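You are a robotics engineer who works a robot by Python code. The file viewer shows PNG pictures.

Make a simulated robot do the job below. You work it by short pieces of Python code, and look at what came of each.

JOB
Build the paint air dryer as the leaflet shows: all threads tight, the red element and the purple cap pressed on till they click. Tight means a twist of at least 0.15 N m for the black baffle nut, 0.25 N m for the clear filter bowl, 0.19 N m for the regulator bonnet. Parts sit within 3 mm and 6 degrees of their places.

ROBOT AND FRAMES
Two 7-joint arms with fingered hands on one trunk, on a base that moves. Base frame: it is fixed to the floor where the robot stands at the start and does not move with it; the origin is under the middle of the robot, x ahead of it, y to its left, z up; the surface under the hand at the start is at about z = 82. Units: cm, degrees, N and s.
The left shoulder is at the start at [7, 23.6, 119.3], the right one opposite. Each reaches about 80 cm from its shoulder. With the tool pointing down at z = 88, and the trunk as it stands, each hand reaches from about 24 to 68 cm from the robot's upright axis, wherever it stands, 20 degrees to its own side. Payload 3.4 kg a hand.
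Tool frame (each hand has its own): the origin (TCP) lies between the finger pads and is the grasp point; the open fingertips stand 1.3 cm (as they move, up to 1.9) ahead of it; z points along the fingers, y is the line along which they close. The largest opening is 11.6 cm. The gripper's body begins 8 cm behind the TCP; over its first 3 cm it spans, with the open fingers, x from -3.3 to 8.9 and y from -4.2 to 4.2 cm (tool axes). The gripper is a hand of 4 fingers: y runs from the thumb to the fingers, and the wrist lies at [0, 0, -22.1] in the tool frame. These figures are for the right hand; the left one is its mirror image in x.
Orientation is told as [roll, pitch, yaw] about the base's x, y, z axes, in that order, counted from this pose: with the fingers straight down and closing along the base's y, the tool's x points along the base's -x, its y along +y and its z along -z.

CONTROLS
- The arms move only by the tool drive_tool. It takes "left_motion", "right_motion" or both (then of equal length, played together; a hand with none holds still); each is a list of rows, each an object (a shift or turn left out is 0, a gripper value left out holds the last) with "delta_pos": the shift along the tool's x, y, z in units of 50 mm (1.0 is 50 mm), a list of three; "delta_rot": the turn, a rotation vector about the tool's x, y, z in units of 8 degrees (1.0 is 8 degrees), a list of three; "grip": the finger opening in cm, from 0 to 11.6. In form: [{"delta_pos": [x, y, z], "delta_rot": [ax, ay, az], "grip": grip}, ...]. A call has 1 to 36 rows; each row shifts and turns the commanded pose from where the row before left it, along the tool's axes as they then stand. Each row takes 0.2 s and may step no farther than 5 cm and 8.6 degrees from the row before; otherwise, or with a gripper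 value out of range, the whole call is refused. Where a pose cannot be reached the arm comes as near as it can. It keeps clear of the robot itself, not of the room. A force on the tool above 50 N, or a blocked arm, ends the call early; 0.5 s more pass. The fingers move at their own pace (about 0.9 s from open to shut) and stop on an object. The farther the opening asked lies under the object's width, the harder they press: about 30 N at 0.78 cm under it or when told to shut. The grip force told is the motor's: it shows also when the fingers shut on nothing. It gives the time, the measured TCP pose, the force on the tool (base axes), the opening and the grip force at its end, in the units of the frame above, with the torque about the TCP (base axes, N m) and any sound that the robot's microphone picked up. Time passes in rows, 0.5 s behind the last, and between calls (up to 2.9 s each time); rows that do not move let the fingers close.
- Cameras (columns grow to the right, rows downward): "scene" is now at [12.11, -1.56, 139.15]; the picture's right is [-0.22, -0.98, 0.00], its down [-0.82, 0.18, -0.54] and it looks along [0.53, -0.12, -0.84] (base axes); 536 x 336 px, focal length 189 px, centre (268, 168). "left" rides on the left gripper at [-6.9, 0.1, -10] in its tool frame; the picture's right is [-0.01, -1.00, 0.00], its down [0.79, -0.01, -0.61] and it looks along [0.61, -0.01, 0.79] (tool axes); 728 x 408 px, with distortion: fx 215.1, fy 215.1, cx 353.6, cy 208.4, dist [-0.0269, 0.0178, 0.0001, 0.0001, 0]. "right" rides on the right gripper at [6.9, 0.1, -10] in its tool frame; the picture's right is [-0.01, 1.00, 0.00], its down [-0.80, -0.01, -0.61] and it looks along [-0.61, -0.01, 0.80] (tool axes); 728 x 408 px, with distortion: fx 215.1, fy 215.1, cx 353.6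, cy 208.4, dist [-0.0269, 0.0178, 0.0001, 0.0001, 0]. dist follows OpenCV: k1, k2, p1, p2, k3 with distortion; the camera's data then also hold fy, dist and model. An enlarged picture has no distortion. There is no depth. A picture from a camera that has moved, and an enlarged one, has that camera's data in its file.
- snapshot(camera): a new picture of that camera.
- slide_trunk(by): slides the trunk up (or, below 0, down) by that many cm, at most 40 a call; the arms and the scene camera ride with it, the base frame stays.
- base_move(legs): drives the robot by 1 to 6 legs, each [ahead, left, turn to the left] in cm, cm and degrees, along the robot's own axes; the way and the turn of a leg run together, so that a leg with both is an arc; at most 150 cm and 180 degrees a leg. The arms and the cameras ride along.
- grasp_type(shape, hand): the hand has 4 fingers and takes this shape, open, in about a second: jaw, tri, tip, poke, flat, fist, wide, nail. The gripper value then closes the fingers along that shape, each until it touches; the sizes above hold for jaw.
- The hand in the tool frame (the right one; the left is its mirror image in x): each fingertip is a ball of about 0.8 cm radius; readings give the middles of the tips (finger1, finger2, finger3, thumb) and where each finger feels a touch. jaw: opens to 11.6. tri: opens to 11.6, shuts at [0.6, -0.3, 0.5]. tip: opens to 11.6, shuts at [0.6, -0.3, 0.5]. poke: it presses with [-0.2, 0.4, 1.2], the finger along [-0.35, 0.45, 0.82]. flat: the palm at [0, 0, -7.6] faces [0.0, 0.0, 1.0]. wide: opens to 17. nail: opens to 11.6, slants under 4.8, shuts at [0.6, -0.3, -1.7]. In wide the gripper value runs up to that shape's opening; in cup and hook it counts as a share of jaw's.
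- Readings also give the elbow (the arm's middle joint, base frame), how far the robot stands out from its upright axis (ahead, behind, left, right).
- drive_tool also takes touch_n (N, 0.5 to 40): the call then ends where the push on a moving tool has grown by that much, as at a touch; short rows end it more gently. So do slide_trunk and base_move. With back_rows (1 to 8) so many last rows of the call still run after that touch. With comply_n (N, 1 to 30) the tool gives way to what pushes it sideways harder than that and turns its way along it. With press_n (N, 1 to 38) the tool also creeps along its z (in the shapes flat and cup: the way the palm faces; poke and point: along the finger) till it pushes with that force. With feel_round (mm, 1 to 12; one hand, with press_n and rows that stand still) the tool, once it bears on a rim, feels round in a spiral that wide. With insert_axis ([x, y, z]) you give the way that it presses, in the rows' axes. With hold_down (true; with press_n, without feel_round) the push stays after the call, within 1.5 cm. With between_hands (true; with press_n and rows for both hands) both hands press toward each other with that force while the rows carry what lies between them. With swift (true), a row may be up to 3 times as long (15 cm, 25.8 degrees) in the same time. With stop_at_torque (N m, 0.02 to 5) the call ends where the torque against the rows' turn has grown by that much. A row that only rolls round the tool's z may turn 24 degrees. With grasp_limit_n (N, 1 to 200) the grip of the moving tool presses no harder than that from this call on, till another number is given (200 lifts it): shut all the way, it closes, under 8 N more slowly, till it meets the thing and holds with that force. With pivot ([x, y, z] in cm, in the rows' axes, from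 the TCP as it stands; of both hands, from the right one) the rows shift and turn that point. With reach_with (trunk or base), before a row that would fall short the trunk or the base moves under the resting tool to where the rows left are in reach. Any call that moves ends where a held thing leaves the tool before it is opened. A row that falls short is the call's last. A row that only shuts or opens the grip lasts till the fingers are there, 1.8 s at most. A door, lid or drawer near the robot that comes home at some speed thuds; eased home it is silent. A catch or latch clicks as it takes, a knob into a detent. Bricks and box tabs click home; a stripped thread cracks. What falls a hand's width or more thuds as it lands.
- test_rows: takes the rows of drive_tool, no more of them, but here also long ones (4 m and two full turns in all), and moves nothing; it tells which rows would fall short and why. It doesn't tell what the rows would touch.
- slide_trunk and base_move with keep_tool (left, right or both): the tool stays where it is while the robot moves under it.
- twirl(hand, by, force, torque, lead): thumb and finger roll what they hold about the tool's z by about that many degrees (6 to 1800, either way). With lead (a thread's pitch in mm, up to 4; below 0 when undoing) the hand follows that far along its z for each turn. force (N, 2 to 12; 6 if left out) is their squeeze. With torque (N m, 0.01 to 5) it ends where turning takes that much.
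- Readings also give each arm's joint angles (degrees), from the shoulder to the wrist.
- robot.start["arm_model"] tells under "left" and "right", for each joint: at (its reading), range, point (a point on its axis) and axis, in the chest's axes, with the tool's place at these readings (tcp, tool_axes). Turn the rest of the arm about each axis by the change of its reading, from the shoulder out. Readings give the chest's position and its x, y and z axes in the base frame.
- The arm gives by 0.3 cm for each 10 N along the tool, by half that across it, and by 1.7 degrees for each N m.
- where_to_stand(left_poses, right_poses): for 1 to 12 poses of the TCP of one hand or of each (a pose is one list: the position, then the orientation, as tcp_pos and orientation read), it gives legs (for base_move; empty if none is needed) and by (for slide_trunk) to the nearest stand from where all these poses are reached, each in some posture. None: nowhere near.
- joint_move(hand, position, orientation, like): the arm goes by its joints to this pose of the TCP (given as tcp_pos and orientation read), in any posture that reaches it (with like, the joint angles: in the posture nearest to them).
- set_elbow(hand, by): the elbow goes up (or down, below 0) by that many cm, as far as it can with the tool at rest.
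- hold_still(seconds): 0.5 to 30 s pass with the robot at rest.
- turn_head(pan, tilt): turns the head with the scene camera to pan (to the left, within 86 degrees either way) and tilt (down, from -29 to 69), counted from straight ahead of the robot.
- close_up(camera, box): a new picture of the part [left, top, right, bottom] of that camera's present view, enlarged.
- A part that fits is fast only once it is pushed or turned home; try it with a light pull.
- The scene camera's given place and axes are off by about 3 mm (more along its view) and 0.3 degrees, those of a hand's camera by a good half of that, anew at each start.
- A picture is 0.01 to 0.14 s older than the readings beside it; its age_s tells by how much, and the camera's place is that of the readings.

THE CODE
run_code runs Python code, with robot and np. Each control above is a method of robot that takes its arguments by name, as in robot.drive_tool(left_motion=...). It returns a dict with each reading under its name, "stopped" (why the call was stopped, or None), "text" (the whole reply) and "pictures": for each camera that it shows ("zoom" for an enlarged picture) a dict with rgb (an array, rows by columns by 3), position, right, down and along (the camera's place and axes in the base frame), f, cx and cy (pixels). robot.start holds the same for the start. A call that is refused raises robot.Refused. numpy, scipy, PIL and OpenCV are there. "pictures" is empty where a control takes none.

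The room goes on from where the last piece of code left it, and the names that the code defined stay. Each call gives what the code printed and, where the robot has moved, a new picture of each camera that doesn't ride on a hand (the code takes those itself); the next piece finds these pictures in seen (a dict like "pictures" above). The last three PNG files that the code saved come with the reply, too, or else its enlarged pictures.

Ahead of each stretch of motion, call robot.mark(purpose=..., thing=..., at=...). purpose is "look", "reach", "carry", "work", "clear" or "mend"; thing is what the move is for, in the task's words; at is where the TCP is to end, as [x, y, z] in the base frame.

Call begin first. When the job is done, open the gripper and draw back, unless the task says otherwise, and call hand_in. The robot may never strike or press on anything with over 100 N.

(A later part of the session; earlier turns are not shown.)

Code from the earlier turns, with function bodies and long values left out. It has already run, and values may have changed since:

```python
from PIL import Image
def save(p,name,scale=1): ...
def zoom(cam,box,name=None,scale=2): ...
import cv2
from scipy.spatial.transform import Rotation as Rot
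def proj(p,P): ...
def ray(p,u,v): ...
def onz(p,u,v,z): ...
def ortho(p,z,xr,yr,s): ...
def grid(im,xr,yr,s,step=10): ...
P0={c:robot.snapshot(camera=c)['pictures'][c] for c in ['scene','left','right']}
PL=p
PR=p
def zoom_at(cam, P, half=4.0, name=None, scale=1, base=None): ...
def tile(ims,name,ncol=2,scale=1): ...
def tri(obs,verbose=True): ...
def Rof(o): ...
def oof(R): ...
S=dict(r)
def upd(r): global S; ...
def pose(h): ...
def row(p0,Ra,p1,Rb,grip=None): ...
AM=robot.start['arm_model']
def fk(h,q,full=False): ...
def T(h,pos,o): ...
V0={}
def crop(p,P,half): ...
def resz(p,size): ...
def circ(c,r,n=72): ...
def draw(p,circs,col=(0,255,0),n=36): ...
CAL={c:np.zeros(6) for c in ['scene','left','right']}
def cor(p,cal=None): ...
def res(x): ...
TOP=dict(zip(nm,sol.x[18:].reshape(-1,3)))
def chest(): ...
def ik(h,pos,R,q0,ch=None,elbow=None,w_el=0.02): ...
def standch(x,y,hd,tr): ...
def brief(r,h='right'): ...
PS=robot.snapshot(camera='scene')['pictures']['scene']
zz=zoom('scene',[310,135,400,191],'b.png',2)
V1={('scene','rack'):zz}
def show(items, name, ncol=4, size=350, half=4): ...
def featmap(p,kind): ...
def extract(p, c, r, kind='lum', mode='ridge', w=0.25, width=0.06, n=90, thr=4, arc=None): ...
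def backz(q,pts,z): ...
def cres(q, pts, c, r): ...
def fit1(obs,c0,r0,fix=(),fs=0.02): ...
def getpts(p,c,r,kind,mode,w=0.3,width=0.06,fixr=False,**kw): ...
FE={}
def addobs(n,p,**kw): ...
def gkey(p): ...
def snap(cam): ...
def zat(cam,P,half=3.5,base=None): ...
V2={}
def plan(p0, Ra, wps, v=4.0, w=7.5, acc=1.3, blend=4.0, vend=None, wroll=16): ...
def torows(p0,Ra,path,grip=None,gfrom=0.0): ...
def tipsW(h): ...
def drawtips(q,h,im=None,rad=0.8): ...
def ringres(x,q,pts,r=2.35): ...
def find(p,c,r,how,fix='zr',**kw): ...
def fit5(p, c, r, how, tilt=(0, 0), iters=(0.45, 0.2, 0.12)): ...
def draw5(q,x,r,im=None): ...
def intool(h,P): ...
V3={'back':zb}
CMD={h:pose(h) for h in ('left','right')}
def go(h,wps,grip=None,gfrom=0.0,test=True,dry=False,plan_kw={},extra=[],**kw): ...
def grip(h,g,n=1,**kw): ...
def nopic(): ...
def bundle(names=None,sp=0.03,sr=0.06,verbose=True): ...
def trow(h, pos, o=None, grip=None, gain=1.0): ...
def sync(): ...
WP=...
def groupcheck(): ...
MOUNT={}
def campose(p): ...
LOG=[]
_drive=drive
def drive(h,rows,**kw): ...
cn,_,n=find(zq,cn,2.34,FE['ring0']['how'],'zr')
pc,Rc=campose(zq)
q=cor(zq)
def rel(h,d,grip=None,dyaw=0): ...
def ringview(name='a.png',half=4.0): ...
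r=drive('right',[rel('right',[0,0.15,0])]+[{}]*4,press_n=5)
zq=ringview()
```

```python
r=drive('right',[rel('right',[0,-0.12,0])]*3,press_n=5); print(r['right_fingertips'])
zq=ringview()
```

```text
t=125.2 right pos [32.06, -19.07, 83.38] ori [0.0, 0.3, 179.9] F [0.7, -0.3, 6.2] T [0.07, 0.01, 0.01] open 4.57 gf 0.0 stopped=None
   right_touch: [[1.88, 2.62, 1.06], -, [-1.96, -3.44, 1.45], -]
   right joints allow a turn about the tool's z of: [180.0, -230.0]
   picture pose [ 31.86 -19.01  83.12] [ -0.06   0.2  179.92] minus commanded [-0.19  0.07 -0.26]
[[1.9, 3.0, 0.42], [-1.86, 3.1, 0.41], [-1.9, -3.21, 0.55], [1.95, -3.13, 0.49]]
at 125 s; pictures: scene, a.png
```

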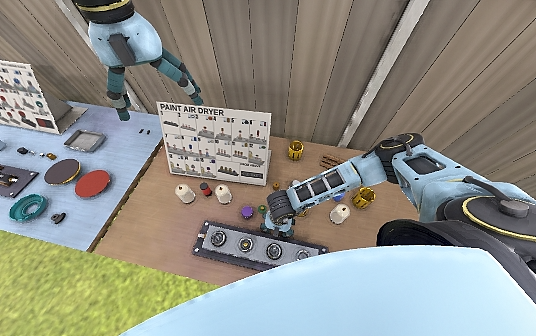

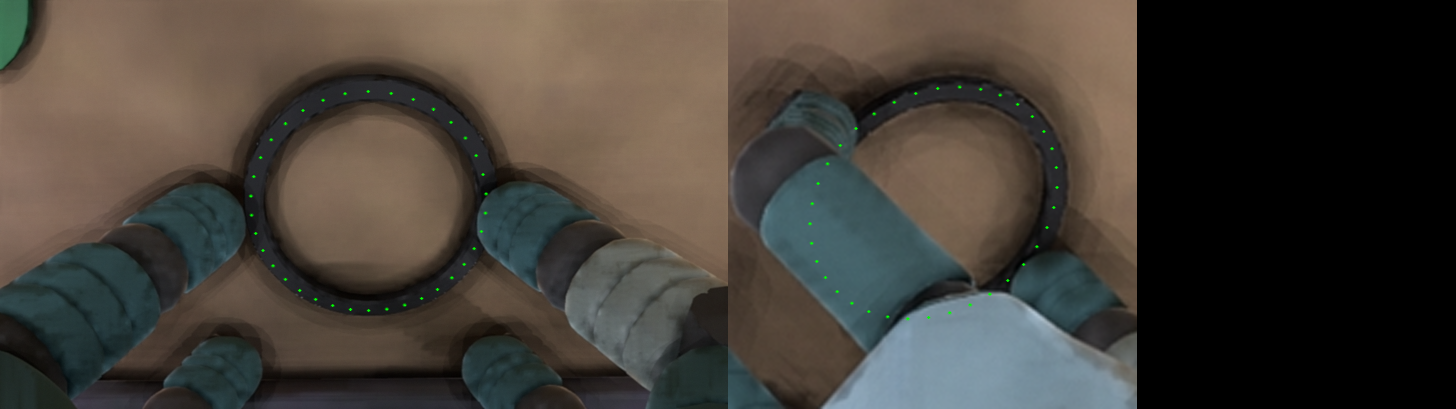

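```python
r=drive('right',[{'grip':5.2},{}],press_n=5); print(r['right_fingertips'])
zq=ringview()
```

```text
t=126.4 right pos [31.96, -19.05, 83.41] ori [0.1, 0.3, 180.0] F [1.5, 0.0, 4.6] T [-0.02, -0.01, 0.06] open 5.18 gf 0.1 stopped=None
   right_mean force: [0.19, -0.4, 4.39]
   right_touch: [[1.69, 3.88, 1.35], -, [-1.93, -3.71, 1.36], -]
   right joints allow a turn about the tool's z of: [180.0, -230.0]
   picture pose [ 31.82 -19.01  83.17] [  0.03   0.3  179.86] minus commanded [-0.23  0.07 -0.24]
[[1.97, 3.51, 0.42], [-1.93, 3.33, 0.38], [-1.92, -3.41, 0.49], [1.82, -3.39, 0.52]]
at 126 s; pictures: scene, a.png
```

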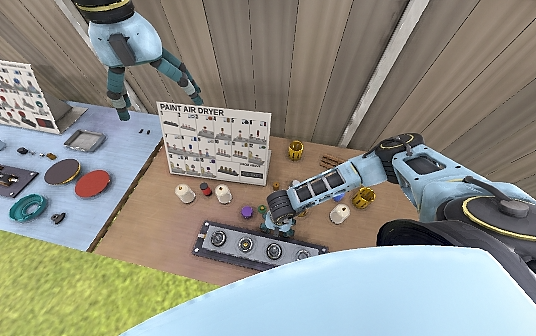

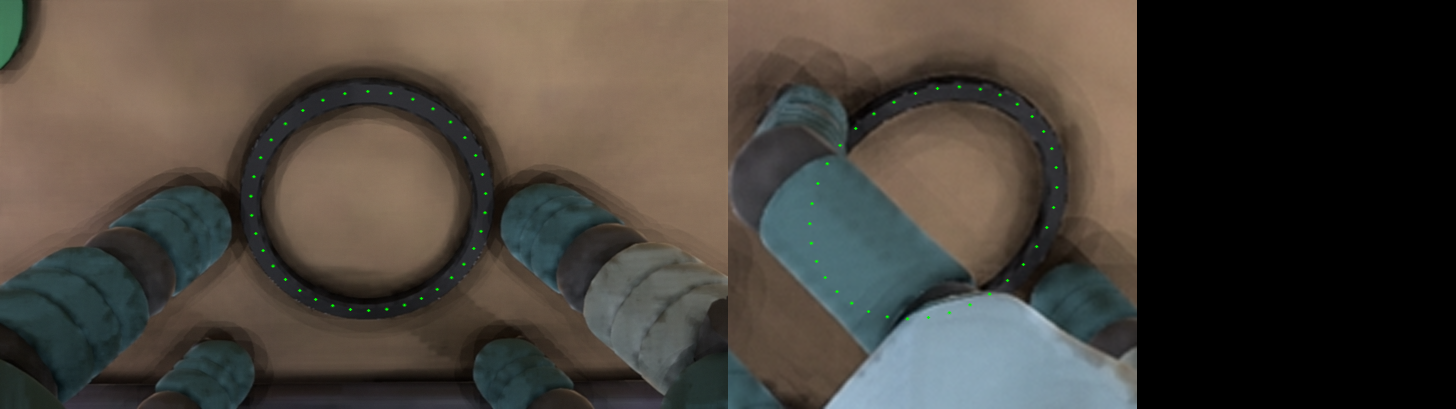

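```python
MOUNT['right']=(np.array([6.87,0.05,-10.1]),MOUNT['right'][1])
r=drive('right',[rel('right',[0,0,0.6]),{'grip':4.6},rel('right',[0,0.62,0]),{}])
r=drive('right',[{}]*6,press_n=4); print(r['right_fingertips'])
zq=ringview('a.png')
r=drive('right',[rel('right',[0,-0.1,0])]*3,press_n=4); print(r['right_fingertips'])
zq=ringview('b.png')
```

```text
t=127.8 right pos [31.89, -18.47, 83.86] ori [0.1, 0.3, 180.0] F [-0.2, 0.0, 0.0] T [0.02, 0.0, 0.0] open 4.63 gf 0.1 stopped=None
   right joints allow a turn about the tool's z of: [180.0, -230.0]
   measured-commanded [-0.16 -0.01 -0.15]
   picture pose [ 31.81 -18.48  83.9 ] [ -0.08   0.3  179.94] minus commanded [-0.24 -0.02 -0.11]
t=129.2 right pos [31.9, -18.44, 83.59] ori [0.1, 0.4, 180.0] F [0.5, -0.3, 3.7] T [-0.09, -0.03, -0.02] open 4.64 gf 0.1 stopped=None
   right_mean force: [0.2, -0.06, 1.56]
   right_touch: [[1.93, 3.06, 1.16], -, -, -]
   right joints allow a turn about the tool's z of: [180.0, -230.0]
   measured-commanded [-0.15  0.02  0.  ]
   picture pose [ 31.92 -18.44  83.64] [  0.08   0.31 179.98] minus commanded [-0.13  0.02  0.05]
[[1.92, 3.09, 0.52], [-1.97, 3.09, 0.46], [-1.85, -3.04, 0.53], [1.85, -3.03, 0.51]]
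t=130.3 right pos [31.89, -18.74, 83.49] ori [0.2, 0.4, 180.0] F [0.3, 1.1, 3.6] T [-0.08, -0.08, 0.02] open 4.57 gf 0.1 stopped=None
   right_touch: [[1.93, 2.96, 1.07], -, -, -]
   right joints allow a turn about the tool's z of: [180.0, -230.0]
   measured-commanded [-0.16  0.02  0.  ]
   picture pose [ 31.84 -18.8   83.43] [  0.07   0.35 179.93] minus commanded [-0.21 -0.04 -0.06]
[[1.97, 3.04, 0.52], [-1.97, 3.09, 0.46], [-1.85, -3.04, 0.53], [1.85, -3.03, 0.51]]
at 131 s; pictures: scene, a.png, b.png
```

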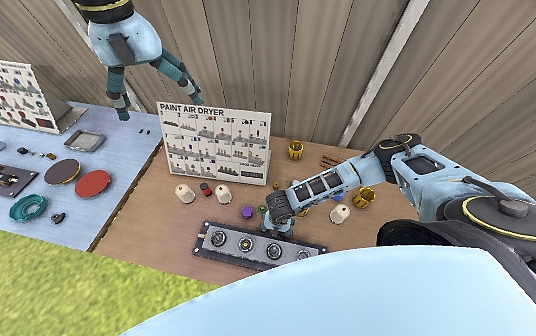

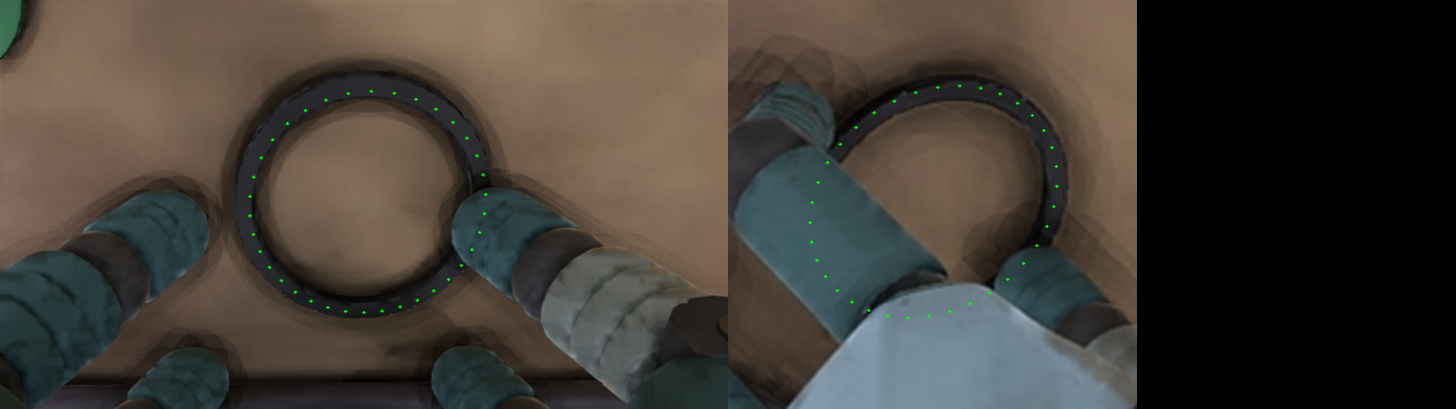

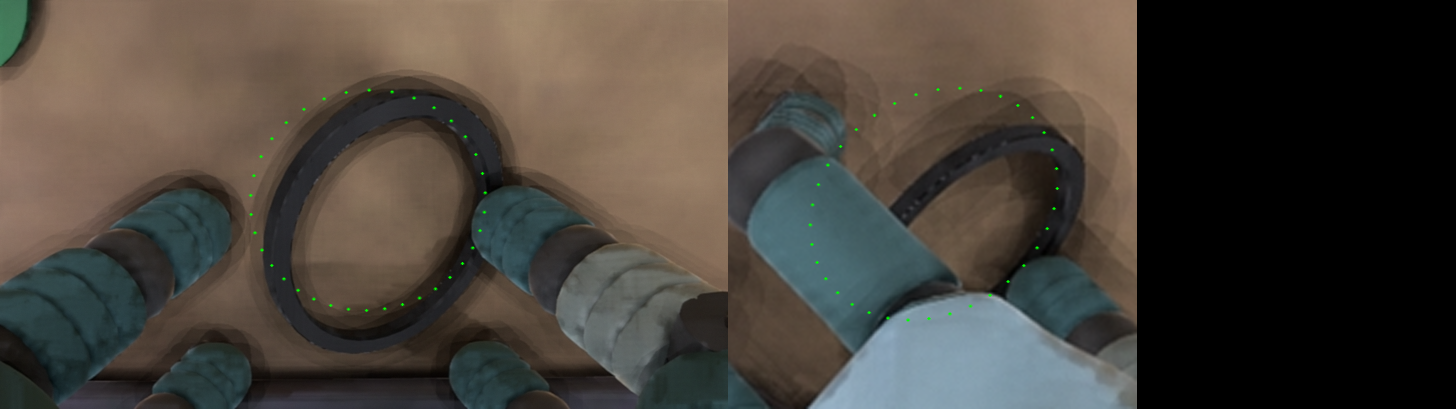

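```python
r=drive('right',[rel('right',[0,-0.25,0],g) for g in (4.1,3.6,3.1)],press_n=4,grasp_limit_n=3); print(r['right_fingertips'])
zq=ringview('a.png')
```

```text
t=132.2 right pos [31.91, -19.59, 83.34] ori [0.0, 0.3, 180.0] F [-1.0, 0.1, 2.0] T [-0.02, -0.04, -0.05] open 3.35 gf 2.4 stopped=None
   right_touch: [[1.91, 2.05, 0.94], -, -, -]
   right joints allow a turn about the tool's z of: [180.0, -230.0]
   measured-commanded [-0.14 -0.08  0.  ]
   picture pose [ 31.8  -19.48  83.47] [ -0.09   0.27 179.93] minus commanded [-0.25  0.03  0.13]
[[1.85, 2.25, 0.43], [-1.88, 2.19, 0.34], [-1.84, -2.23, 0.24], [1.89, -2.26, 0.39]]
at 132 s; pictures: scene, a.png
```

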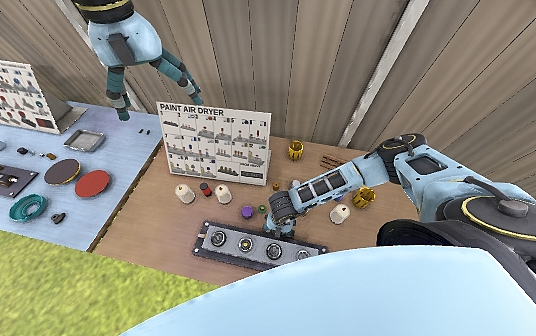

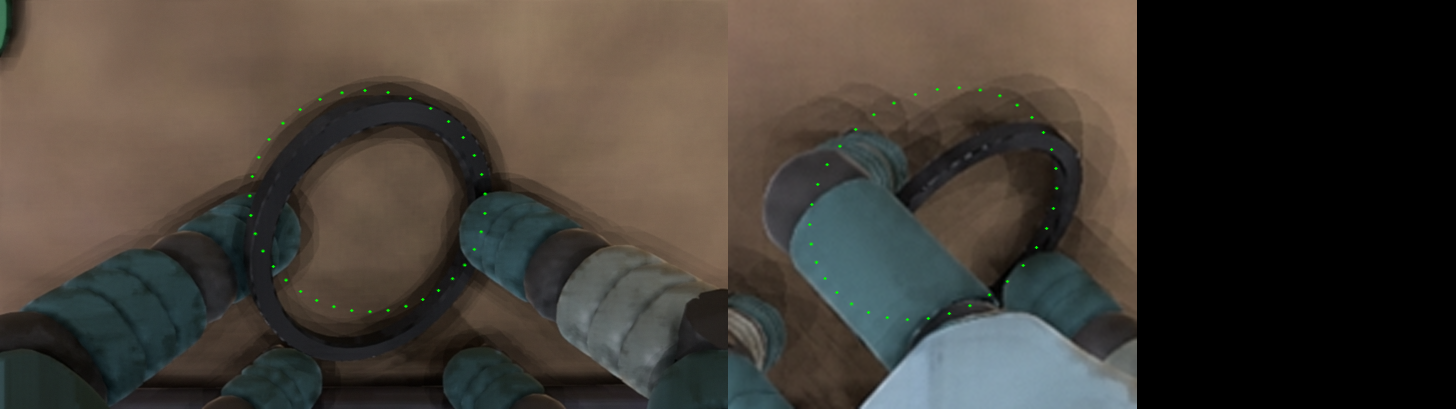

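```python
r=drive('right',[rel('right',[0,-0.2,0],2.6),rel('right',[0,-0.1,0.1],2.0),rel('right',[0,0,0.2],1.2),{'grip':0.0},{}],grasp_limit_n=6); print(r['right_fingertips'])
zq=ringview('a.png')
```

```text
t=134.5 right pos [31.94, -19.87, 83.57] ori [0.0, 0.3, 180.0] F [0.1, -0.3, 0.0] T [0.0, -0.04, -0.01] open 0.00 gf 6.2 stopped=None
   right_mean force: [-0.1, -0.13, 0.36]
   right joints allow a turn about the tool's z of: [180.0, -230.0]
   measured-commanded [-0.11 -0.06 -0.07]
   picture pose [ 31.91 -19.78  83.58] [  -0.02    0.29 -180.  ] minus commanded [-0.14  0.03 -0.06]
[[1.9, 0.55, 0.38], [-1.92, 0.56, 0.4], [-1.84, -0.51, 0.54], [1.9, -0.45, 0.35]]
at 135 s; pictures: scene, a.png
```

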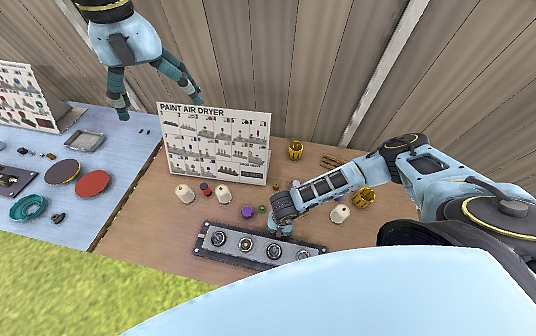

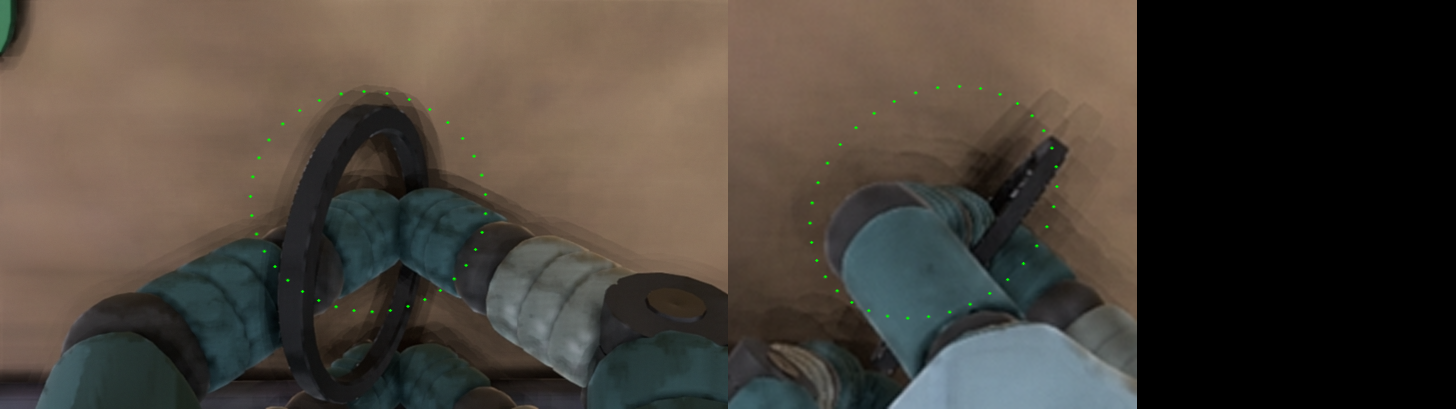

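```python
robot.mark(purpose='carry',thing='first O-ring',at=[25,-8,90])
c=FE['port1']['c'].copy(); p0=CMD['right'][0]
r=go('right',[(p0+[0,0,6],180),(p0+[-0.5,1.5,11.5],170),([c[0]-2.7,c[1]+1.9,95.2],90)],plan_kw=dict(v=2.2,w=7,acc=0.5,vend=0.4))
print(r['right_fingertips'])
b=snap('right'); p,R=pose('right'); cr=p+R@[1.9,0,2.0]
zq=zat('right',cr,5,b); zs=zat('scene',cr,6); zl=zat('left',cr,6)
tile([draw(cor(zq),[(c,1.92)]),resz(crop(cor(zs),cr,6),409),resz(crop(cor(zl),cr,6),409)],'a.png',3,0.7)
```

```text
t=139.4 right pos [20.16, -8.11, 95.12] ori [-0.2, -0.2, 90.0] F [-0.5, 0.3, -0.2] T [0.02, 0.02, 0.02] open 0.00 gf 6.1 stopped=None
   right joints allow a turn about the tool's z of: [60.0, -320.0]
   measured-commanded [-0.19 -0.09 -0.08]
   picture pose [20.09 -7.99 95.16] [-0.17 -0.31 89.95] minus commanded [-0.26  0.03 -0.04]
[[1.85, 0.4, 0.27], [-1.92, 0.56, 0.4], [-1.84, -0.51, 0.54], [1.93, -0.37, 0.29]]
at 139 s; pictures: scene, a.png
```

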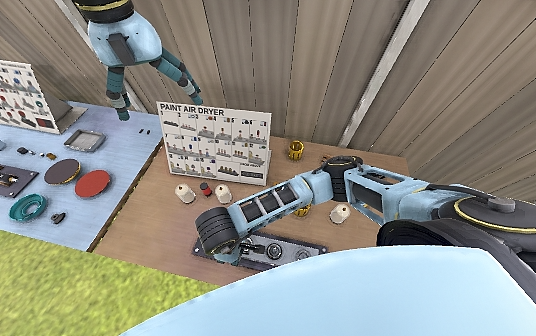

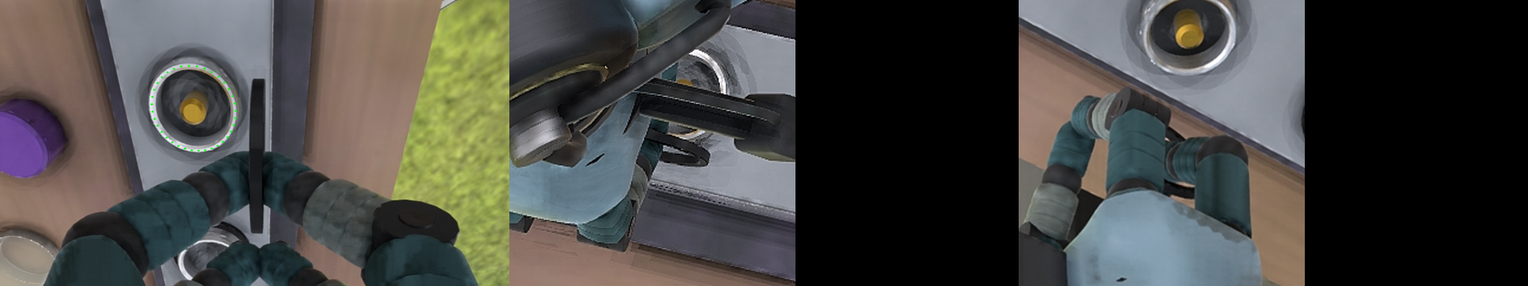

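```python
e=np.array([-0.2,0,-0.07])   # lasting offset between measured and commanded
piv=np.array([20.68,c[1]+1.9,87.07])
def cusp(th,L=4.55): return piv+np.array([L*np.cos(np.radians(th)),0,L*np.sin(np.radians(th))+0.15-0.4])-e
r=go('right',[(cusp(90)+[0,0,2],90),(cusp(90,4.45),90)],plan_kw=dict(v=1.2,vend=0.2))
zq=zat('right',c,4); im1=draw(cor(zq),[(c,1.92)])
path=[(cusp(th,4.5),Rof([0,0,90])) for th in (86,80,73,66,59,53,48,44)]
r=drive('right',torows(*CMD['right'],path))
zq=zat('right',c,4); tile([im1,draw(cor(zq),[(c,1.92)])],'a.png',2)
```

```text
t=141.0 right pos [20.65, -8.04, 91.38] ori [-0.2, -0.1, 90.0] F [0.5, -0.1, -0.7] T [0.02, 0.01, 0.01] open 0.00 gf 5.9 stopped=None
   right joints allow a turn about the tool's z of: [60.0, -320.0]
   measured-commanded [-0.23 -0.02  0.04]
   picture pose [20.61 -8.12 91.33] [-0.16 -0.25 89.97] minus commanded [-0.27 -0.1  -0.01]
t=143.0 right pos [24.0, -8.08, 90.03] ori [-0.2, -0.1, 90.0] F [-0.3, 0.3, 0.0] T [0.02, -0.02, 0.04] open 0.00 gf 6.0 stopped=None
   right joints allow a turn about the tool's z of: [70.0, -320.0]
   measured-commanded [-0.12 -0.06  0.01]
   picture pose [23.82 -7.95 90.13] [-0.23 -0.26 90.08] minus commanded [-0.3   0.06  0.12]
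at 143 s; pictures: scene, a.png
```

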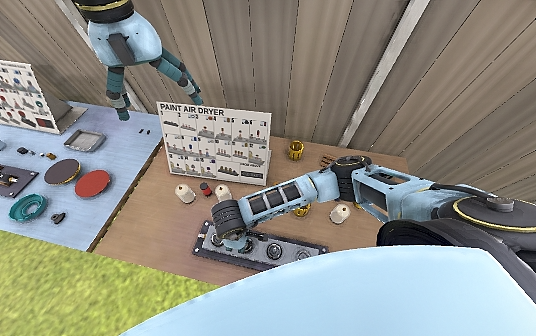

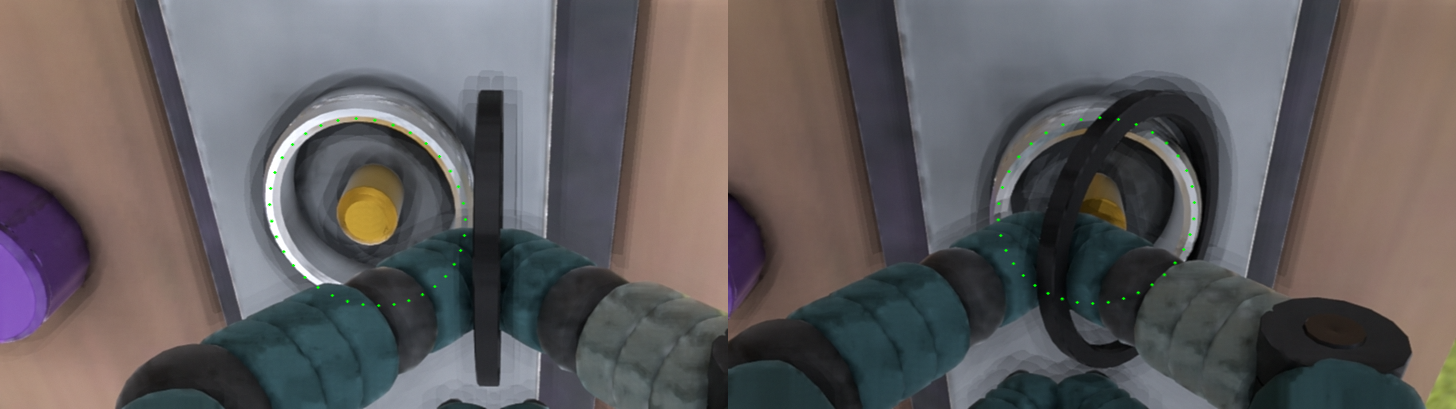

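```python
r=drive('right',[rel('right',[0.2,0,-0.1]),rel('right',[0.2,0,-0.1]),{},{'grip':0.7},{'grip':1.3},{'grip':1.9},{'grip':2.5},{'grip':3.2},{'grip':4.0}])
zq=zat('right',c,4); tile([draw(cor(zq),[(c,1.92),(c*[1,1,0]+[0,0,87.35],2.35)])],'a.png',1)
```

```text
t=146.1 right pos [24.37, -8.11, 89.85] ori [-0.2, -0.1, 90.0] F [0.9, -0.1, 0.5] T [0.01, -0.02, 0.03] open 4.01 gf 0.1 stopped=None
   right_mean force: [0.46, 0.19, 0.7]
   right joints allow a turn about the tool's z of: [70.0, -320.0]
   measured-commanded [-0.15 -0.09  0.03]
   picture pose [24.4  -7.94 89.7 ] [-0.23 -0.23 89.94] minus commanded [-0.12  0.08 -0.12]
at 146 s; pictures: scene, a.png
```

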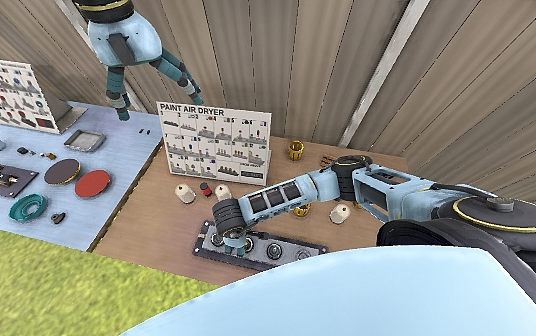

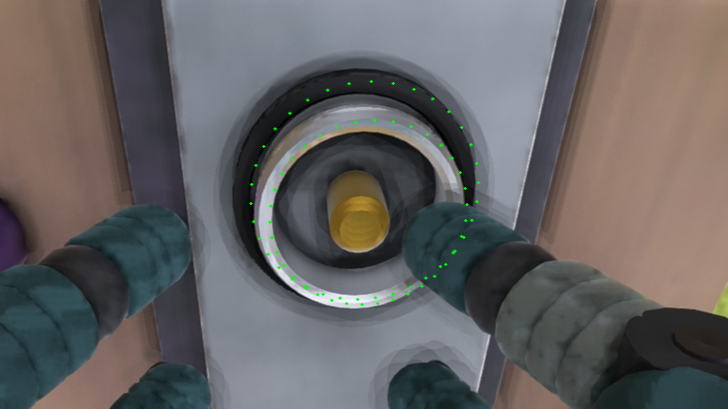

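```python
bs=snap('scene'); bl=snap('left')
za=zoom('scene',[140,80,290,190],'a.png',2); za['cam']='scene'
save(bl,'b.png',2)
for p in (P0['scene'],PL,PR): p['cam']='scene'
P0['left']['cam']='left'; P0['right']['cam']='right'
print(tri([(cor(P0['scene']),258.7,75.5),(cor(PS),271.5,102),(cor(P0['right']),404,325)]))
print(tri([(cor(P0['scene']),98,101.5),(cor(PS),150,91),(cor(P0['right']),653,320)]))
print(S['chest position'],S['robot x, y, heading'],S['stands out'])
```

```text
[ 63.42 -10.01 108.28] [[0.1, 0.05, 0.14], [-0.08, -0.08, -0.11], [-0.02, 0.03, -0.03]]
[ 63.42 -10.01 108.28]
[ 59.96  31.47 108.73] [[-0.02, 0.01, -0.03], [0.06, -0.04, 0.02], [-0.04, 0.03, 0.01]]
[ 59.96  31.47 108.73]
[2.3, -23.79, 133.69] [2.29, -23.58, 30.3] [56.3, 26.3, 39.3, 33.0]
at 146 s; pictures: a.png, b.png
```

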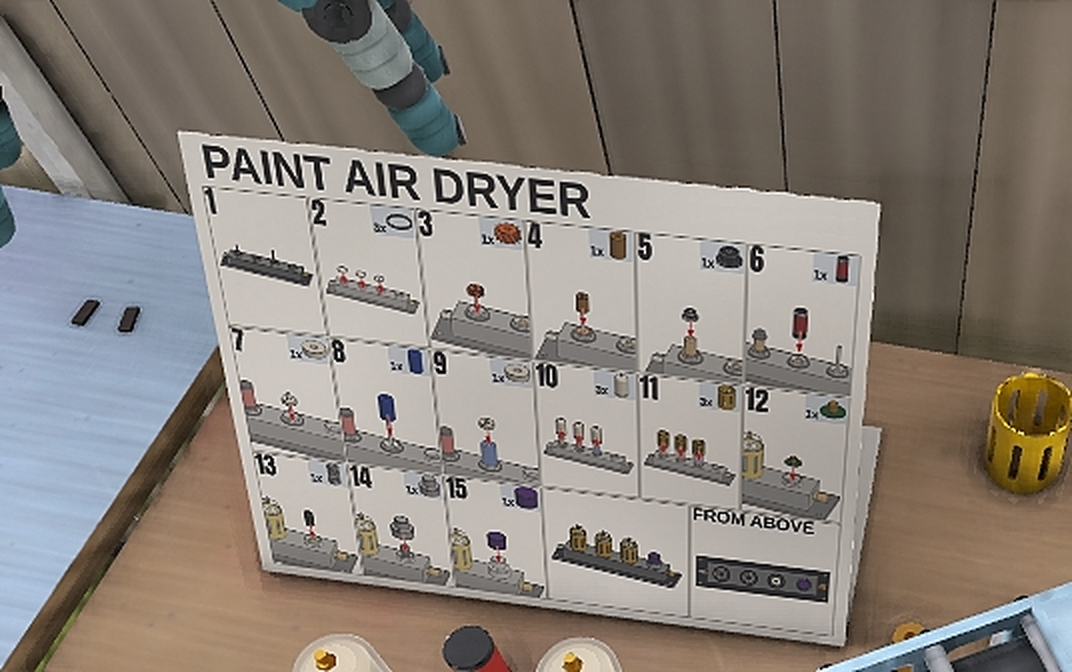

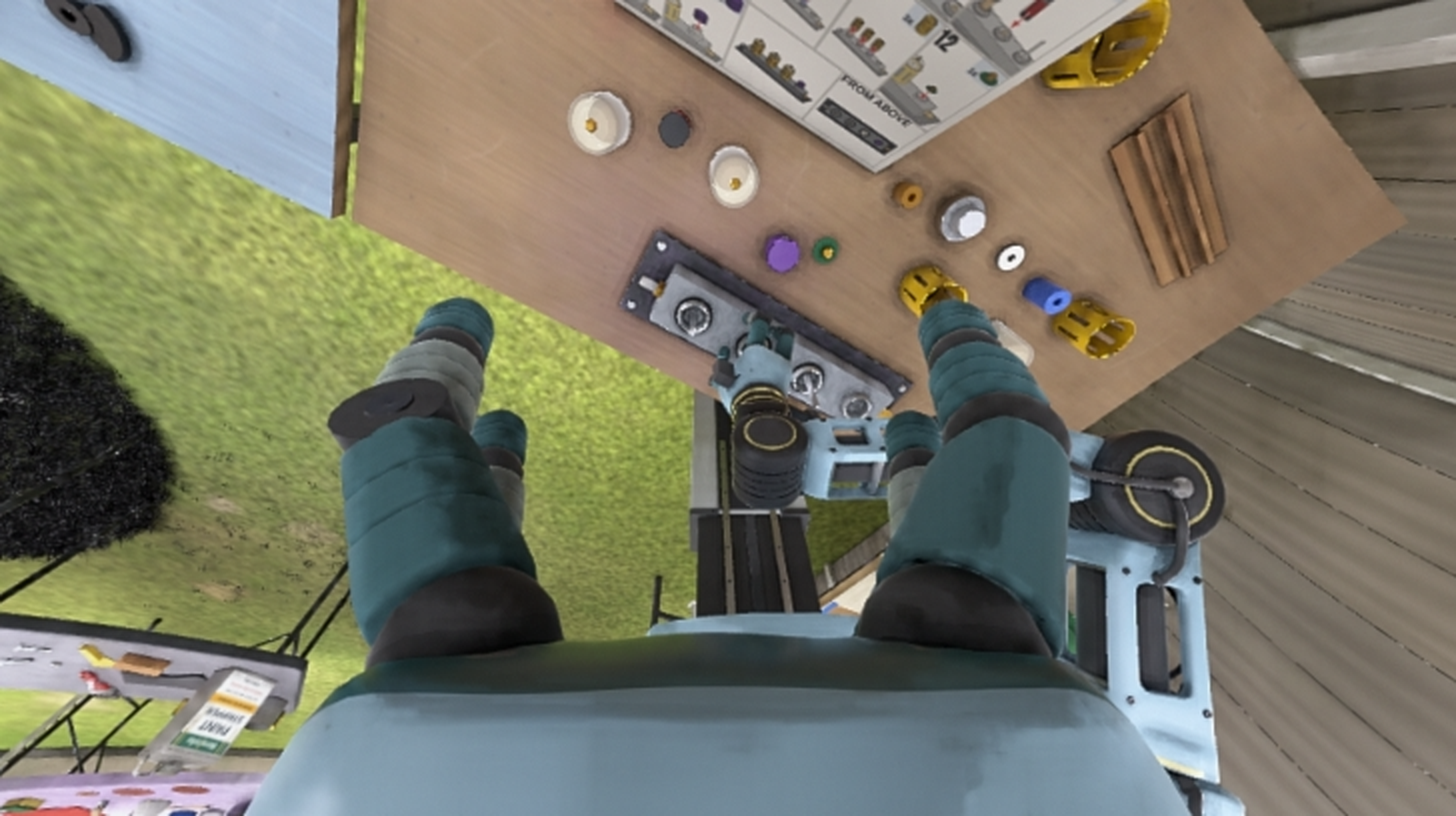

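```python
zc=zoom('left',[325,225,446,320],'a.png',1.5); zc['cam']='left'
zf=zoom('left',[590,0,728,110],'b.png',1.5); zf['cam']='left'
br=snap('right'); save(br,'c.png',1.5)
```

```text
at 146 s; pictures: a.png, b.png, c.png
```

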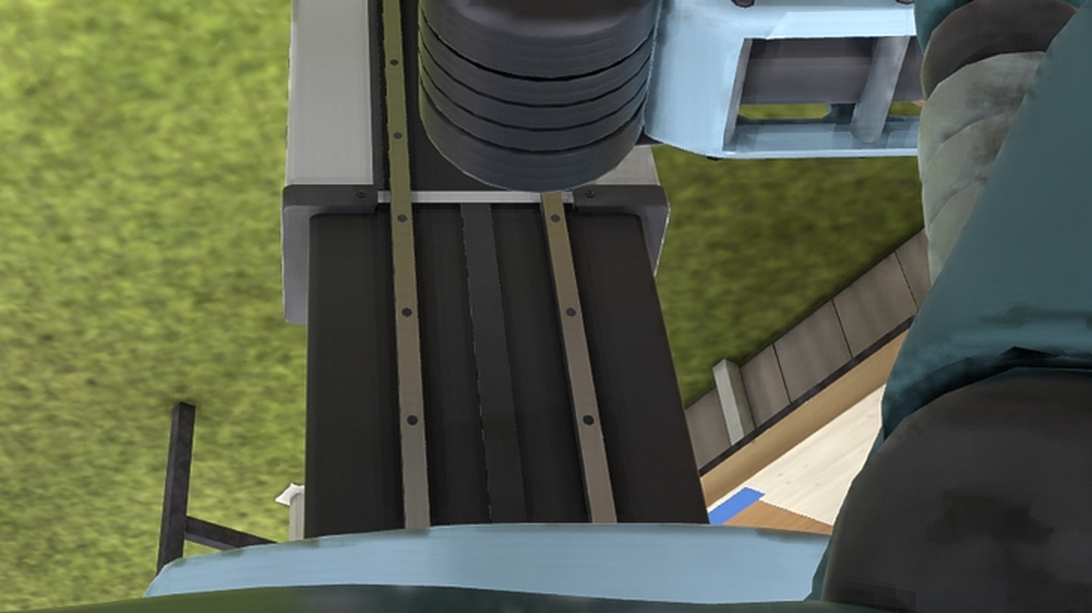

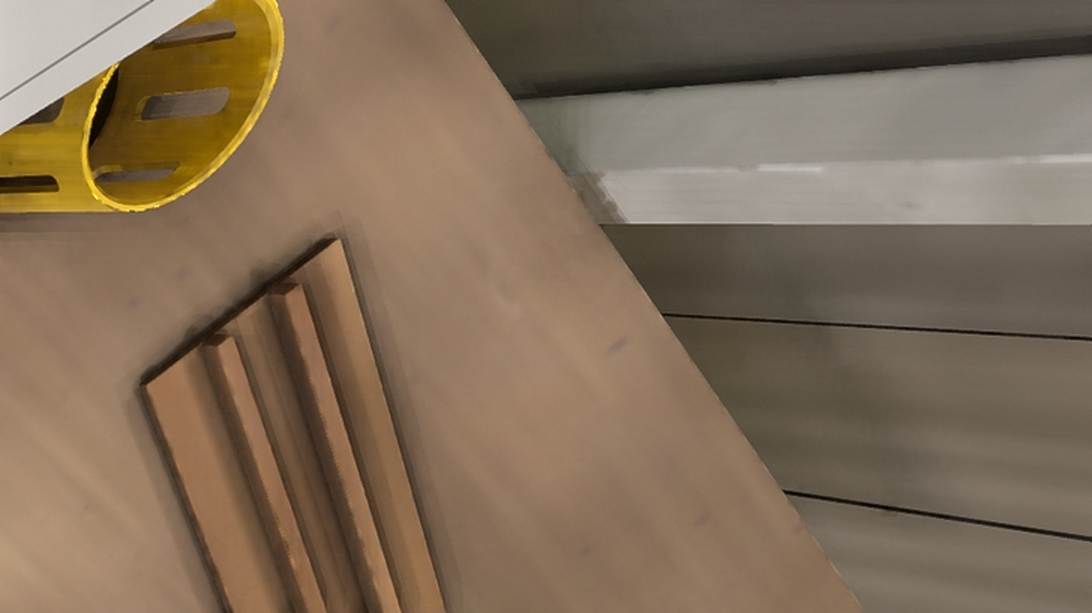

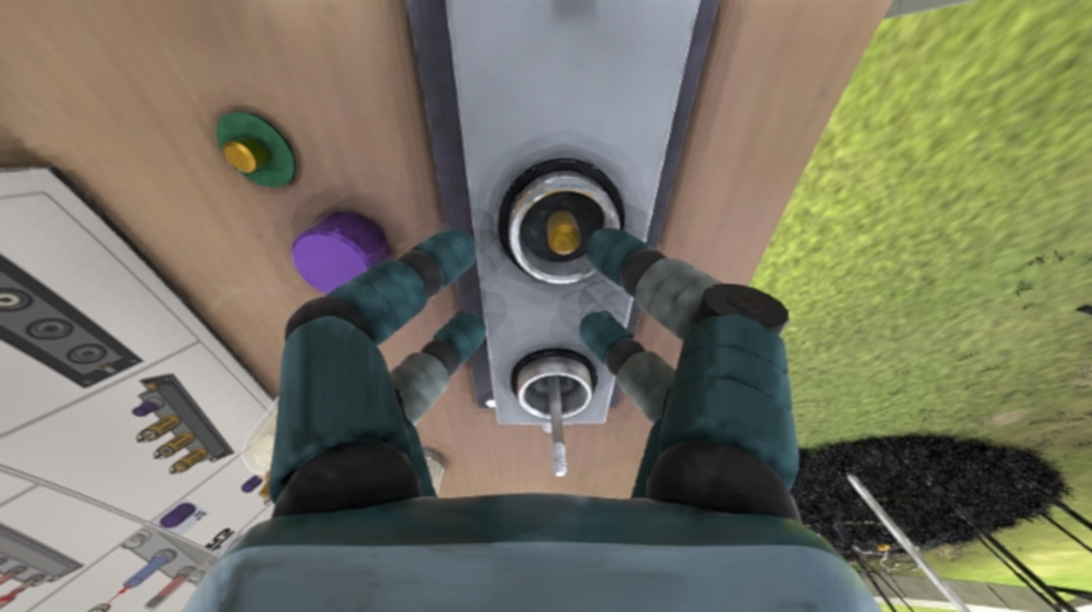

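```python
cp,cR=chest(); q=cor(zc)
def sym(a,b):
    o=cR.T@(q['position']-[cp[0],cp[1],0]); d1=cR.T@ray(q,a[0]/1.5,a[1]/1.5); d2=cR.T@ray(q,b[0]/1.5,b[1]/1.5)
    A=np.array([[d1[0],-d2[0]],[d1[2],-d2[2]],[d1[1],d2[1]]]); t=np.linalg.lstsq(A,[0,0,-2*o[1]],rcond=None)[0]
    return o+t[0]*d1,o+t[1]*d2
print('rail screws',sym((412,420),(588,420)),sym((401,218),(555,218)))
print('collar of column',sym((284,205),(668,205)))
print('upper stage',sym((308,218),(640,218)))
# fence post: right-hand front edge, by bearings
def bearing(p,u,v):
    p=cor(p); d=ray(p,u,v)[:2]; return p['position'][:2],d/np.linalg.norm(d)
def meet(bs):
    A=np.zeros((2,2)); b=np.zeros(2)
    for o,d in bs: M=np.eye(2)-np.outer(d,d); A+=M; b+=M@o
    return np.linalg.solve(A,b)
print('post right front edge',meet([bearing(zf,900/1.5,224/1.5),bearing(zz,490/2,50/2),bearing(P0['right'],230+392/1.5/728*160,190+520/1.5/409*90)]))
print('post left edge at fence',meet([bearing(zf,900/1.5,68/1.5),bearing(zz,372/2,45/2),bearing(P0['right'],230+392/1.5/728*160,190+520/1.5/409*90)]))
for b_ in [bearing(zf,900/1.5,224/1.5),bearing(zf,900/1.5,163/1.5),bearing(zf,900/1.5,68/1.5),bearing(zz,490/2,50/2),bearing(zz,405/2,45/2),bearing(zz,372/2,45/2)]:
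    o,d=b_; print([np.round((o+d*(X-o[0])/d[0])[1],1) for X in (80,90,100,110,120)])
nopic()
```

```text
rail screws (array([ -5.72,   4.14, 104.08]), array([ -5.71,  -4.14, 104.06])) (array([-6.04,  4.18, 91.84]), array([-6.02, -4.18, 91.82]))
collar of column (array([-6.23, 10.56, 90.81]), array([ -6.18, -10.56,  90.75]))
upper stage (array([-7.6 ,  9.25, 90.57]), array([-7.56, -9.25, 90.52]))
post right front edge [ 75.2  -41.75]
post left edge at fence [ 79.93 -41.42]
[np.float64(-49.7), np.float64(-66.5), np.float64(-83.2), np.float64(-100.0), np.float64(-116.8)]
[np.float64(-46.3), np.float64(-62.1), np.float64(-77.9), np.float64(-93.8), np.float64(-109.6)]
[np.float64(-41.5), np.float64(-56.0), np.float64(-70.5), np.float64(-85.0), np.float64(-99.5)]
[np.float64(-46.0), np.float64(-49.9), np.float64(-53.9), np.float64(-57.9), np.float64(-61.9)]
[np.float64(-42.8), np.float64(-46.3), np.float64(-49.8), np.float64(-53.3), np.float64(-56.8)]
[np.float64(-41.6), np.float64(-44.9), np.float64(-48.2), np.float64(-51.5), np.float64(-54.9)]
at 146 s; pictures: n.png
```

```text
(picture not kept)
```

```python
from scipy.optimize import minimize
LA=np.array([63.45,-10.0,108.5]); LB=np.array([60.0,31.5,108.7])
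def segd(a,b,c,d):
    u=b-a; v=d-c; s=np.linspace(0,1,61)[:,None]; P=a+s*u; t=np.clip(((P-c)@v)/(v@v),0,1)[:,None]; D=P-(c+t*v); n=np.linalg.norm(D,axis=1); i=n.argmin()
    return n[i]
def armW(h,q,ch):
    P,Rt,pts,ax=fk(h,q,True); return ch[0]+ch[1]@P,ch[1]@Rt,ch[0]+pts@ch[1].T
def fclear(pts):
    # signed distance of the forearm's axis from the leaflet's top edge
    e=LB-LA; f=pts[5]-pts[3]; n=np.cross(e,f); n/=np.linalg.norm(n); n*=np.sign(n[2]); s=(pts[5]-LA)@n
    return np.sign(s)*segd(pts[3],pts[5],LA,LB)
def best(h,tg,ch,q0,yaw=None,m=3):
    rng=np.array(AM[h]['range'],float)+[m,-m]
    def eq(q):
        P,R,_=armW(h,q,ch); o=[*(P-tg),R[0,2]*20,R[1,2]*20]
        if yaw is not None: o.append(((oof(R)[2]-yaw+180)%360-180)*0.2)
        return np.array(o)
    s=minimize(lambda q:-fclear(armW(h,q,ch)[2]),q0,bounds=rng,constraints={'type':'eq','fun':eq},method='SLSQP',options=dict(maxiter=150))
    return s.x,(-s.fun if np.abs(eq(s.x)).max()<0.02 else np.nan)
def axis_x(hd,gap=1.5): t=np.radians(abs(hd)); return 10.3-gap-(-6*np.cos(t)+10.6*np.sin(t))
TG={'vane':np.array([72.9,-0.5,83.4]),'nut':np.array([71.9,11.6,83.8]),'spring':np.array([71.6,26.3,84.2])}
for hd in (-30,-45,-60,-75):
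  for ys in (0,13):
    t=np.radians(hd); ay=ys-(7*np.sin(t)+23.6*np.cos(t)); 
    for tr in (8,16):
        ch=standch(axis_x(hd)-.24,ay,hd,tr); o=[]
        for n,tg in TG.items():
            q,cl=best('left',tg,ch,np.array([80,-hd+10,-135,50,-30,45,0.])); o.append('%s %.1f %s'%(n,cl,np.round(q[:4]).astype(int)))
        print(hd,ys,tr,'axis',round(axis_x(hd),1),round(ay,1),*o)
# arm thickness: draw balls of 4 cm on the forearm's axis
q=cor(bs); im=cv2.resize(bs['rgb'],None,fx=2.5,fy=2.5,interpolation=cv2.INTER_CUBIC)
_,_,pts=armW('right',S['right_joint angles'],chest())
for s in (0,0.25,0.5,0.75,1):
    P=pts[3]+(pts[5]-pts[3])*s; d=P-q['position']; d/=np.linalg.norm(d); a=np.cross(d,[0,0,1.]); a/=np.linalg.norm(a); b_=np.cross(d,a)
    for an in np.linspace(0,6.28,40): u,v=proj(q,P+4*(np.cos(an)*a+np.sin(an)*b_))*2.5; cv2.circle(im,(int(u),int(v)),1,(255,0,0),-1)
Image.fromarray(im[330:700,430:1000]).resize((1140,740)).save('a.png')
```

```text
-30 0 8 axis 8.7 -16.9 vane 5.3 [  93   52 -144   66] nut 4.8 [  94   67 -144   66] spring 4.4 [  79   69 -144   39]
-30 0 16 axis 8.7 -16.9 vane 5.5 [  75   41 -144   46] nut 5.5 [  73   53 -144   45] spring nan [  44   53 -144   11]
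-30 13 8 axis 8.7 -3.9 vane 5.5 [  90   33 -144   58] nut 5.8 [  95   53 -144   71] spring 5.5 [  95   70 -144   66]
-30 13 16 axis 8.7 -3.9 vane 4.8 [  72   22 -144   33] nut 6.2 [  78   42 -144   53] spring 6.4 [  73   55 -144   46]
-45 0 8 axis 5.5 -11.7 vane 5.4 [  94   69 -144   69] nut 4.8 [  97   85 -144   68] spring 4.9 [  76   84 -144   43]
-45 0 16 axis 5.5 -11.7 vane 5.9 [  74   55 -144   50] nut 6.0 [  69   67 -144   49] spring nan [  33   62 -144   11]
-45 13 8 axis 5.5 1.3 vane 5.8 [  91   49 -144   61] nut 5.8 [  97   71 -144   73] spring 5.4 [  99   88 -144   68]
-45 13 16 axis 5.5 1.3 vane 5.4 [  72   37 -144   38] nut 6.5 [  77   57 -144   56] spring 6.8 [  70   69 -144   50]
-60 0 8 axis 2.6 -5.7 vane 5.1 [  95   84 -144   67] nut 6.3 [-63 112 -32  66] spring 5.1 [  44   88 -137   40]
-60 0 16 axis 2.6 -5.7 vane 5.8 [  68   65 -144   47] nut 5.9 [  58   75 -144   46] spring nan [   7   66 -134   11]
-60 13 8 axis 2.6 7.3 vane 5.5 [  90   63 -144   59] nut 5.5 [  98   86 -144   71] spring 7.2 [-62 112 -36  66]
-60 13 16 axis 2.6 7.3 vane 5.0 [  67   48 -144   34] nut 6.4 [  72   68 -144   53] spring 6.8 [  58   76 -144   47]
-75 0 8 axis 0.1 0.7 vane 5.5 [-63 105 -22  60] nut 5.6 [-36  99 -60  59] spring 2.5 [ 124  121 -144   24]
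-75 0 16 axis 0.1 0.7 vane 4.8 [  47   70 -136   35] nut 5.0 [  15   76 -111   35] spring nan [ 146  125 -144   11]
-75 13 8 axis 0.1 13.7 vane 4.8 [  85   74 -144   50] nut 6.1 [-55 107 -28  64] spring 6.5 [-27  98 -70  59]
-75 13 16 axis 0.1 13.7 vane nan [  48   51 -144   11] nut 5.8 [  58   73 -144   44] spring 5.9 [   9   77 -107   35]
at 146 s; pictures: a.png
```

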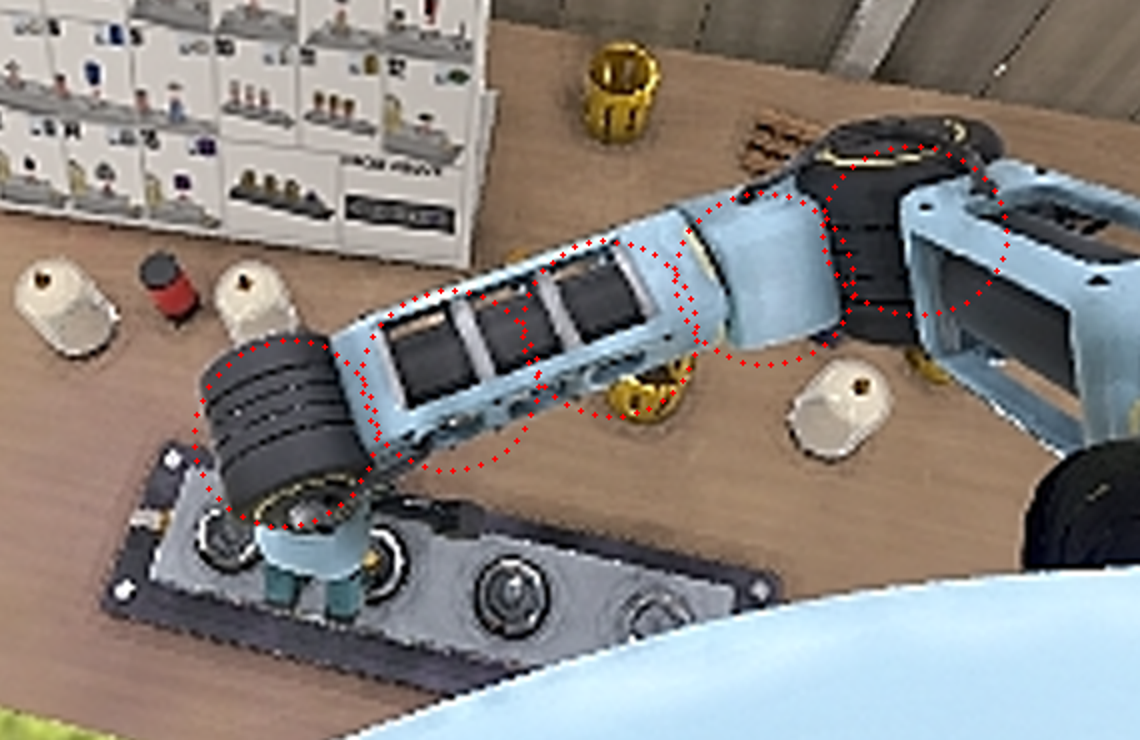

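```python
qb=cor(V3['back'])
def rad(q,u0,u1,v,z):
    a=onz(q,u0,v,z); b=onz(q,u1,v,z); return np.linalg.norm(a-b)/2
print('vane top',tri([(qb,305,98),(cor(V2['vane']),347,154)]))
for z in (83.2,83.5): print('vane z',z,onz(qb,305,98,z),'hub r',rad(qb,281,329,98,z),'blade r',rad(qb,274,336,90,z-.2),'hole',rad(qb,297.5,313,98,z))
print('nut base',onz(qb,364.5,202,82.3),'flange r',rad(qb,338,391.5,202,82.3))
for z in (83.6,83.9,84.2): print('nut top',z,onz(qb,365.5,222,z),rad(qb,345,386.5,222,z),rad(qb,360,371,222,z))
print('spring base',onz(qb,405,299,82.2),rad(qb,391,419,298,82.2))
# top faces of the other parts
def fitpart(n,c,r,kind,mode='in',views=None,**kw):
    how=dict(kind=kind,mode=mode,width=0.03,w=0.3,thr=6); how.update(kw)
    vs=views or [v[c_,n] for v in (V0,V1) for c_ in CAL if (c_,n) in v]
    obs=[(p,getpts(p,c,r,**how)) for p in vs]; obs=[o for o in obs if len(o[1])>25]
    c2,r2,_=fit1(obs,c,r); print(n,c2,round(r2,2),[len(o[1]) for o in obs]); return c2,r2
GEO={}
GEO['bronze']=fitpart('bronze',TOP['bronze'],1.1,'lum')
GEO['blue']=fitpart('blue',TOP['blue'],1.6,'lum')
GEO['purple']=fitpart('purple',TOP['purple'],1.85,'lum')
GEO['bonnet']=fitpart('bonnet',TOP['bonnet'],1.45,'lum')
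GEO['red']=fitpart('red',TOP['red'],1.5,'lum','any')
GEO['green']=fitpart('green',TOP['green']*[1,1,0]+[0,0,82.25],1.6,'green')
# fence lines
print(meet([bearing(za,585/2,50/2),bearing(P0['scene'],258.7,20)]),meet([bearing(za,779/2,100/2),bearing(P0['scene'],258.7,20)]),meet([bearing(za,978/2,150/2),bearing(P0['scene'],258.7,20)]))
for b_ in [bearing(za,585/2,50/2),bearing(za,779/2,100/2),bearing(za,978/2,150/2),bearing(za,240/2,50/2),bearing(P0['scene'],258.7,20),bearing(P0['scene'],211,20),bearing(P0['right'],230+672/1.5/728*160,190+540/1.5/409*90),bearing(P0['right'],230+966/1.5/728*160,190+540/1.5/409*90),bearing(qb,497/2,300/2),bearing(qb,345/2,220/2),bearing(qb,100/2,220/2)]:
    o,d=b_; print([float(np.round((o+d*(X-o[0])/d[0])[1],1)) for X in (78,79,80,81,82,84)])
nopic()
```

```text
[72.89 -0.07 83.15] [[0.02, -0.0, 0.0], [-0.02, 0.0, -0.0]]
vane top [72.89 -0.07 83.15]
vane z 83.2 [72.85 -0.15 83.2 ] hub r 1.2496295125728456 blade r 1.6112920626886942 hole 0.40352633807576116
vane z 83.5 [72.76 -0.59 83.5 ] hub r 1.236588371637267 blade r 1.5945927917150988 hole 0.39931513484062575
nut base [71.92 12.48 82.3 ] flange r 1.6201111673996984
nut top 83.6 [71.92 12.33 83.6 ] 1.231889086340849 0.3265246856772121
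nut top 83.9 [71.83 11.75 83.9 ] 1.2188516732379988 0.32306898721973487
nut top 84.2 [71.75 11.17 84.2 ] 1.2058142601351487 0.31961328876225764
spring base [71.51 25.98 82.2 ] 0.9646109581841976
bronze [ 48.15 -15.41  85.19] 1.18 [78, 90, 53, 75, 86, 84]
blue [ 49.06 -40.53  86.94] 1.58 [65, 90, 84, 80, 90, 79]
purple [34.87 -7.21 84.7 ] 1.92 [53, 77, 57, 53, 85, 48]
bonnet [ 49.71 -23.17  86.41] 1.46 [89, 69, 68, 82, 63]
red [39.89 11.4  88.54] 1.59 [49, 67, 45, 50, 78]
green [ 38.07 -17.43  82.22] 1.69 [85, 90, 90, 88, 90, 90]
[39.1  -6.13] [50.32 -8.19] [ 80.11 -13.69]
[13.7, 14.2, 14.7, 15.2, 15.7, 16.7]
[0.1, 0.4, 0.7, 1.0, 1.3, 1.9]
[-13.9, -13.8, -13.7, -13.6, -13.5, -13.4]
[41.4, 42.3, 43.3, 44.2, 45.2, 47.0]
[-13.3, -13.5, -13.7, -13.9, -14.0, -14.4]
[0.4, 0.4, 0.4, 0.4, 0.5, 0.5]
[-27.3, -27.5, -27.6, -27.8, -27.9, -28.2]
[-13.8, -13.7, -13.6, -13.5, -13.4, -13.2]
[7.7, 11.3, 14.8, 18.4, 22.0, 29.1]
[-5.6, -3.0, -0.4, 2.2, 4.9, 10.1]
[-17.0, -15.2, -13.3, -11.5, -9.7, -6.1]
at 146 s; pictures: n.png
```

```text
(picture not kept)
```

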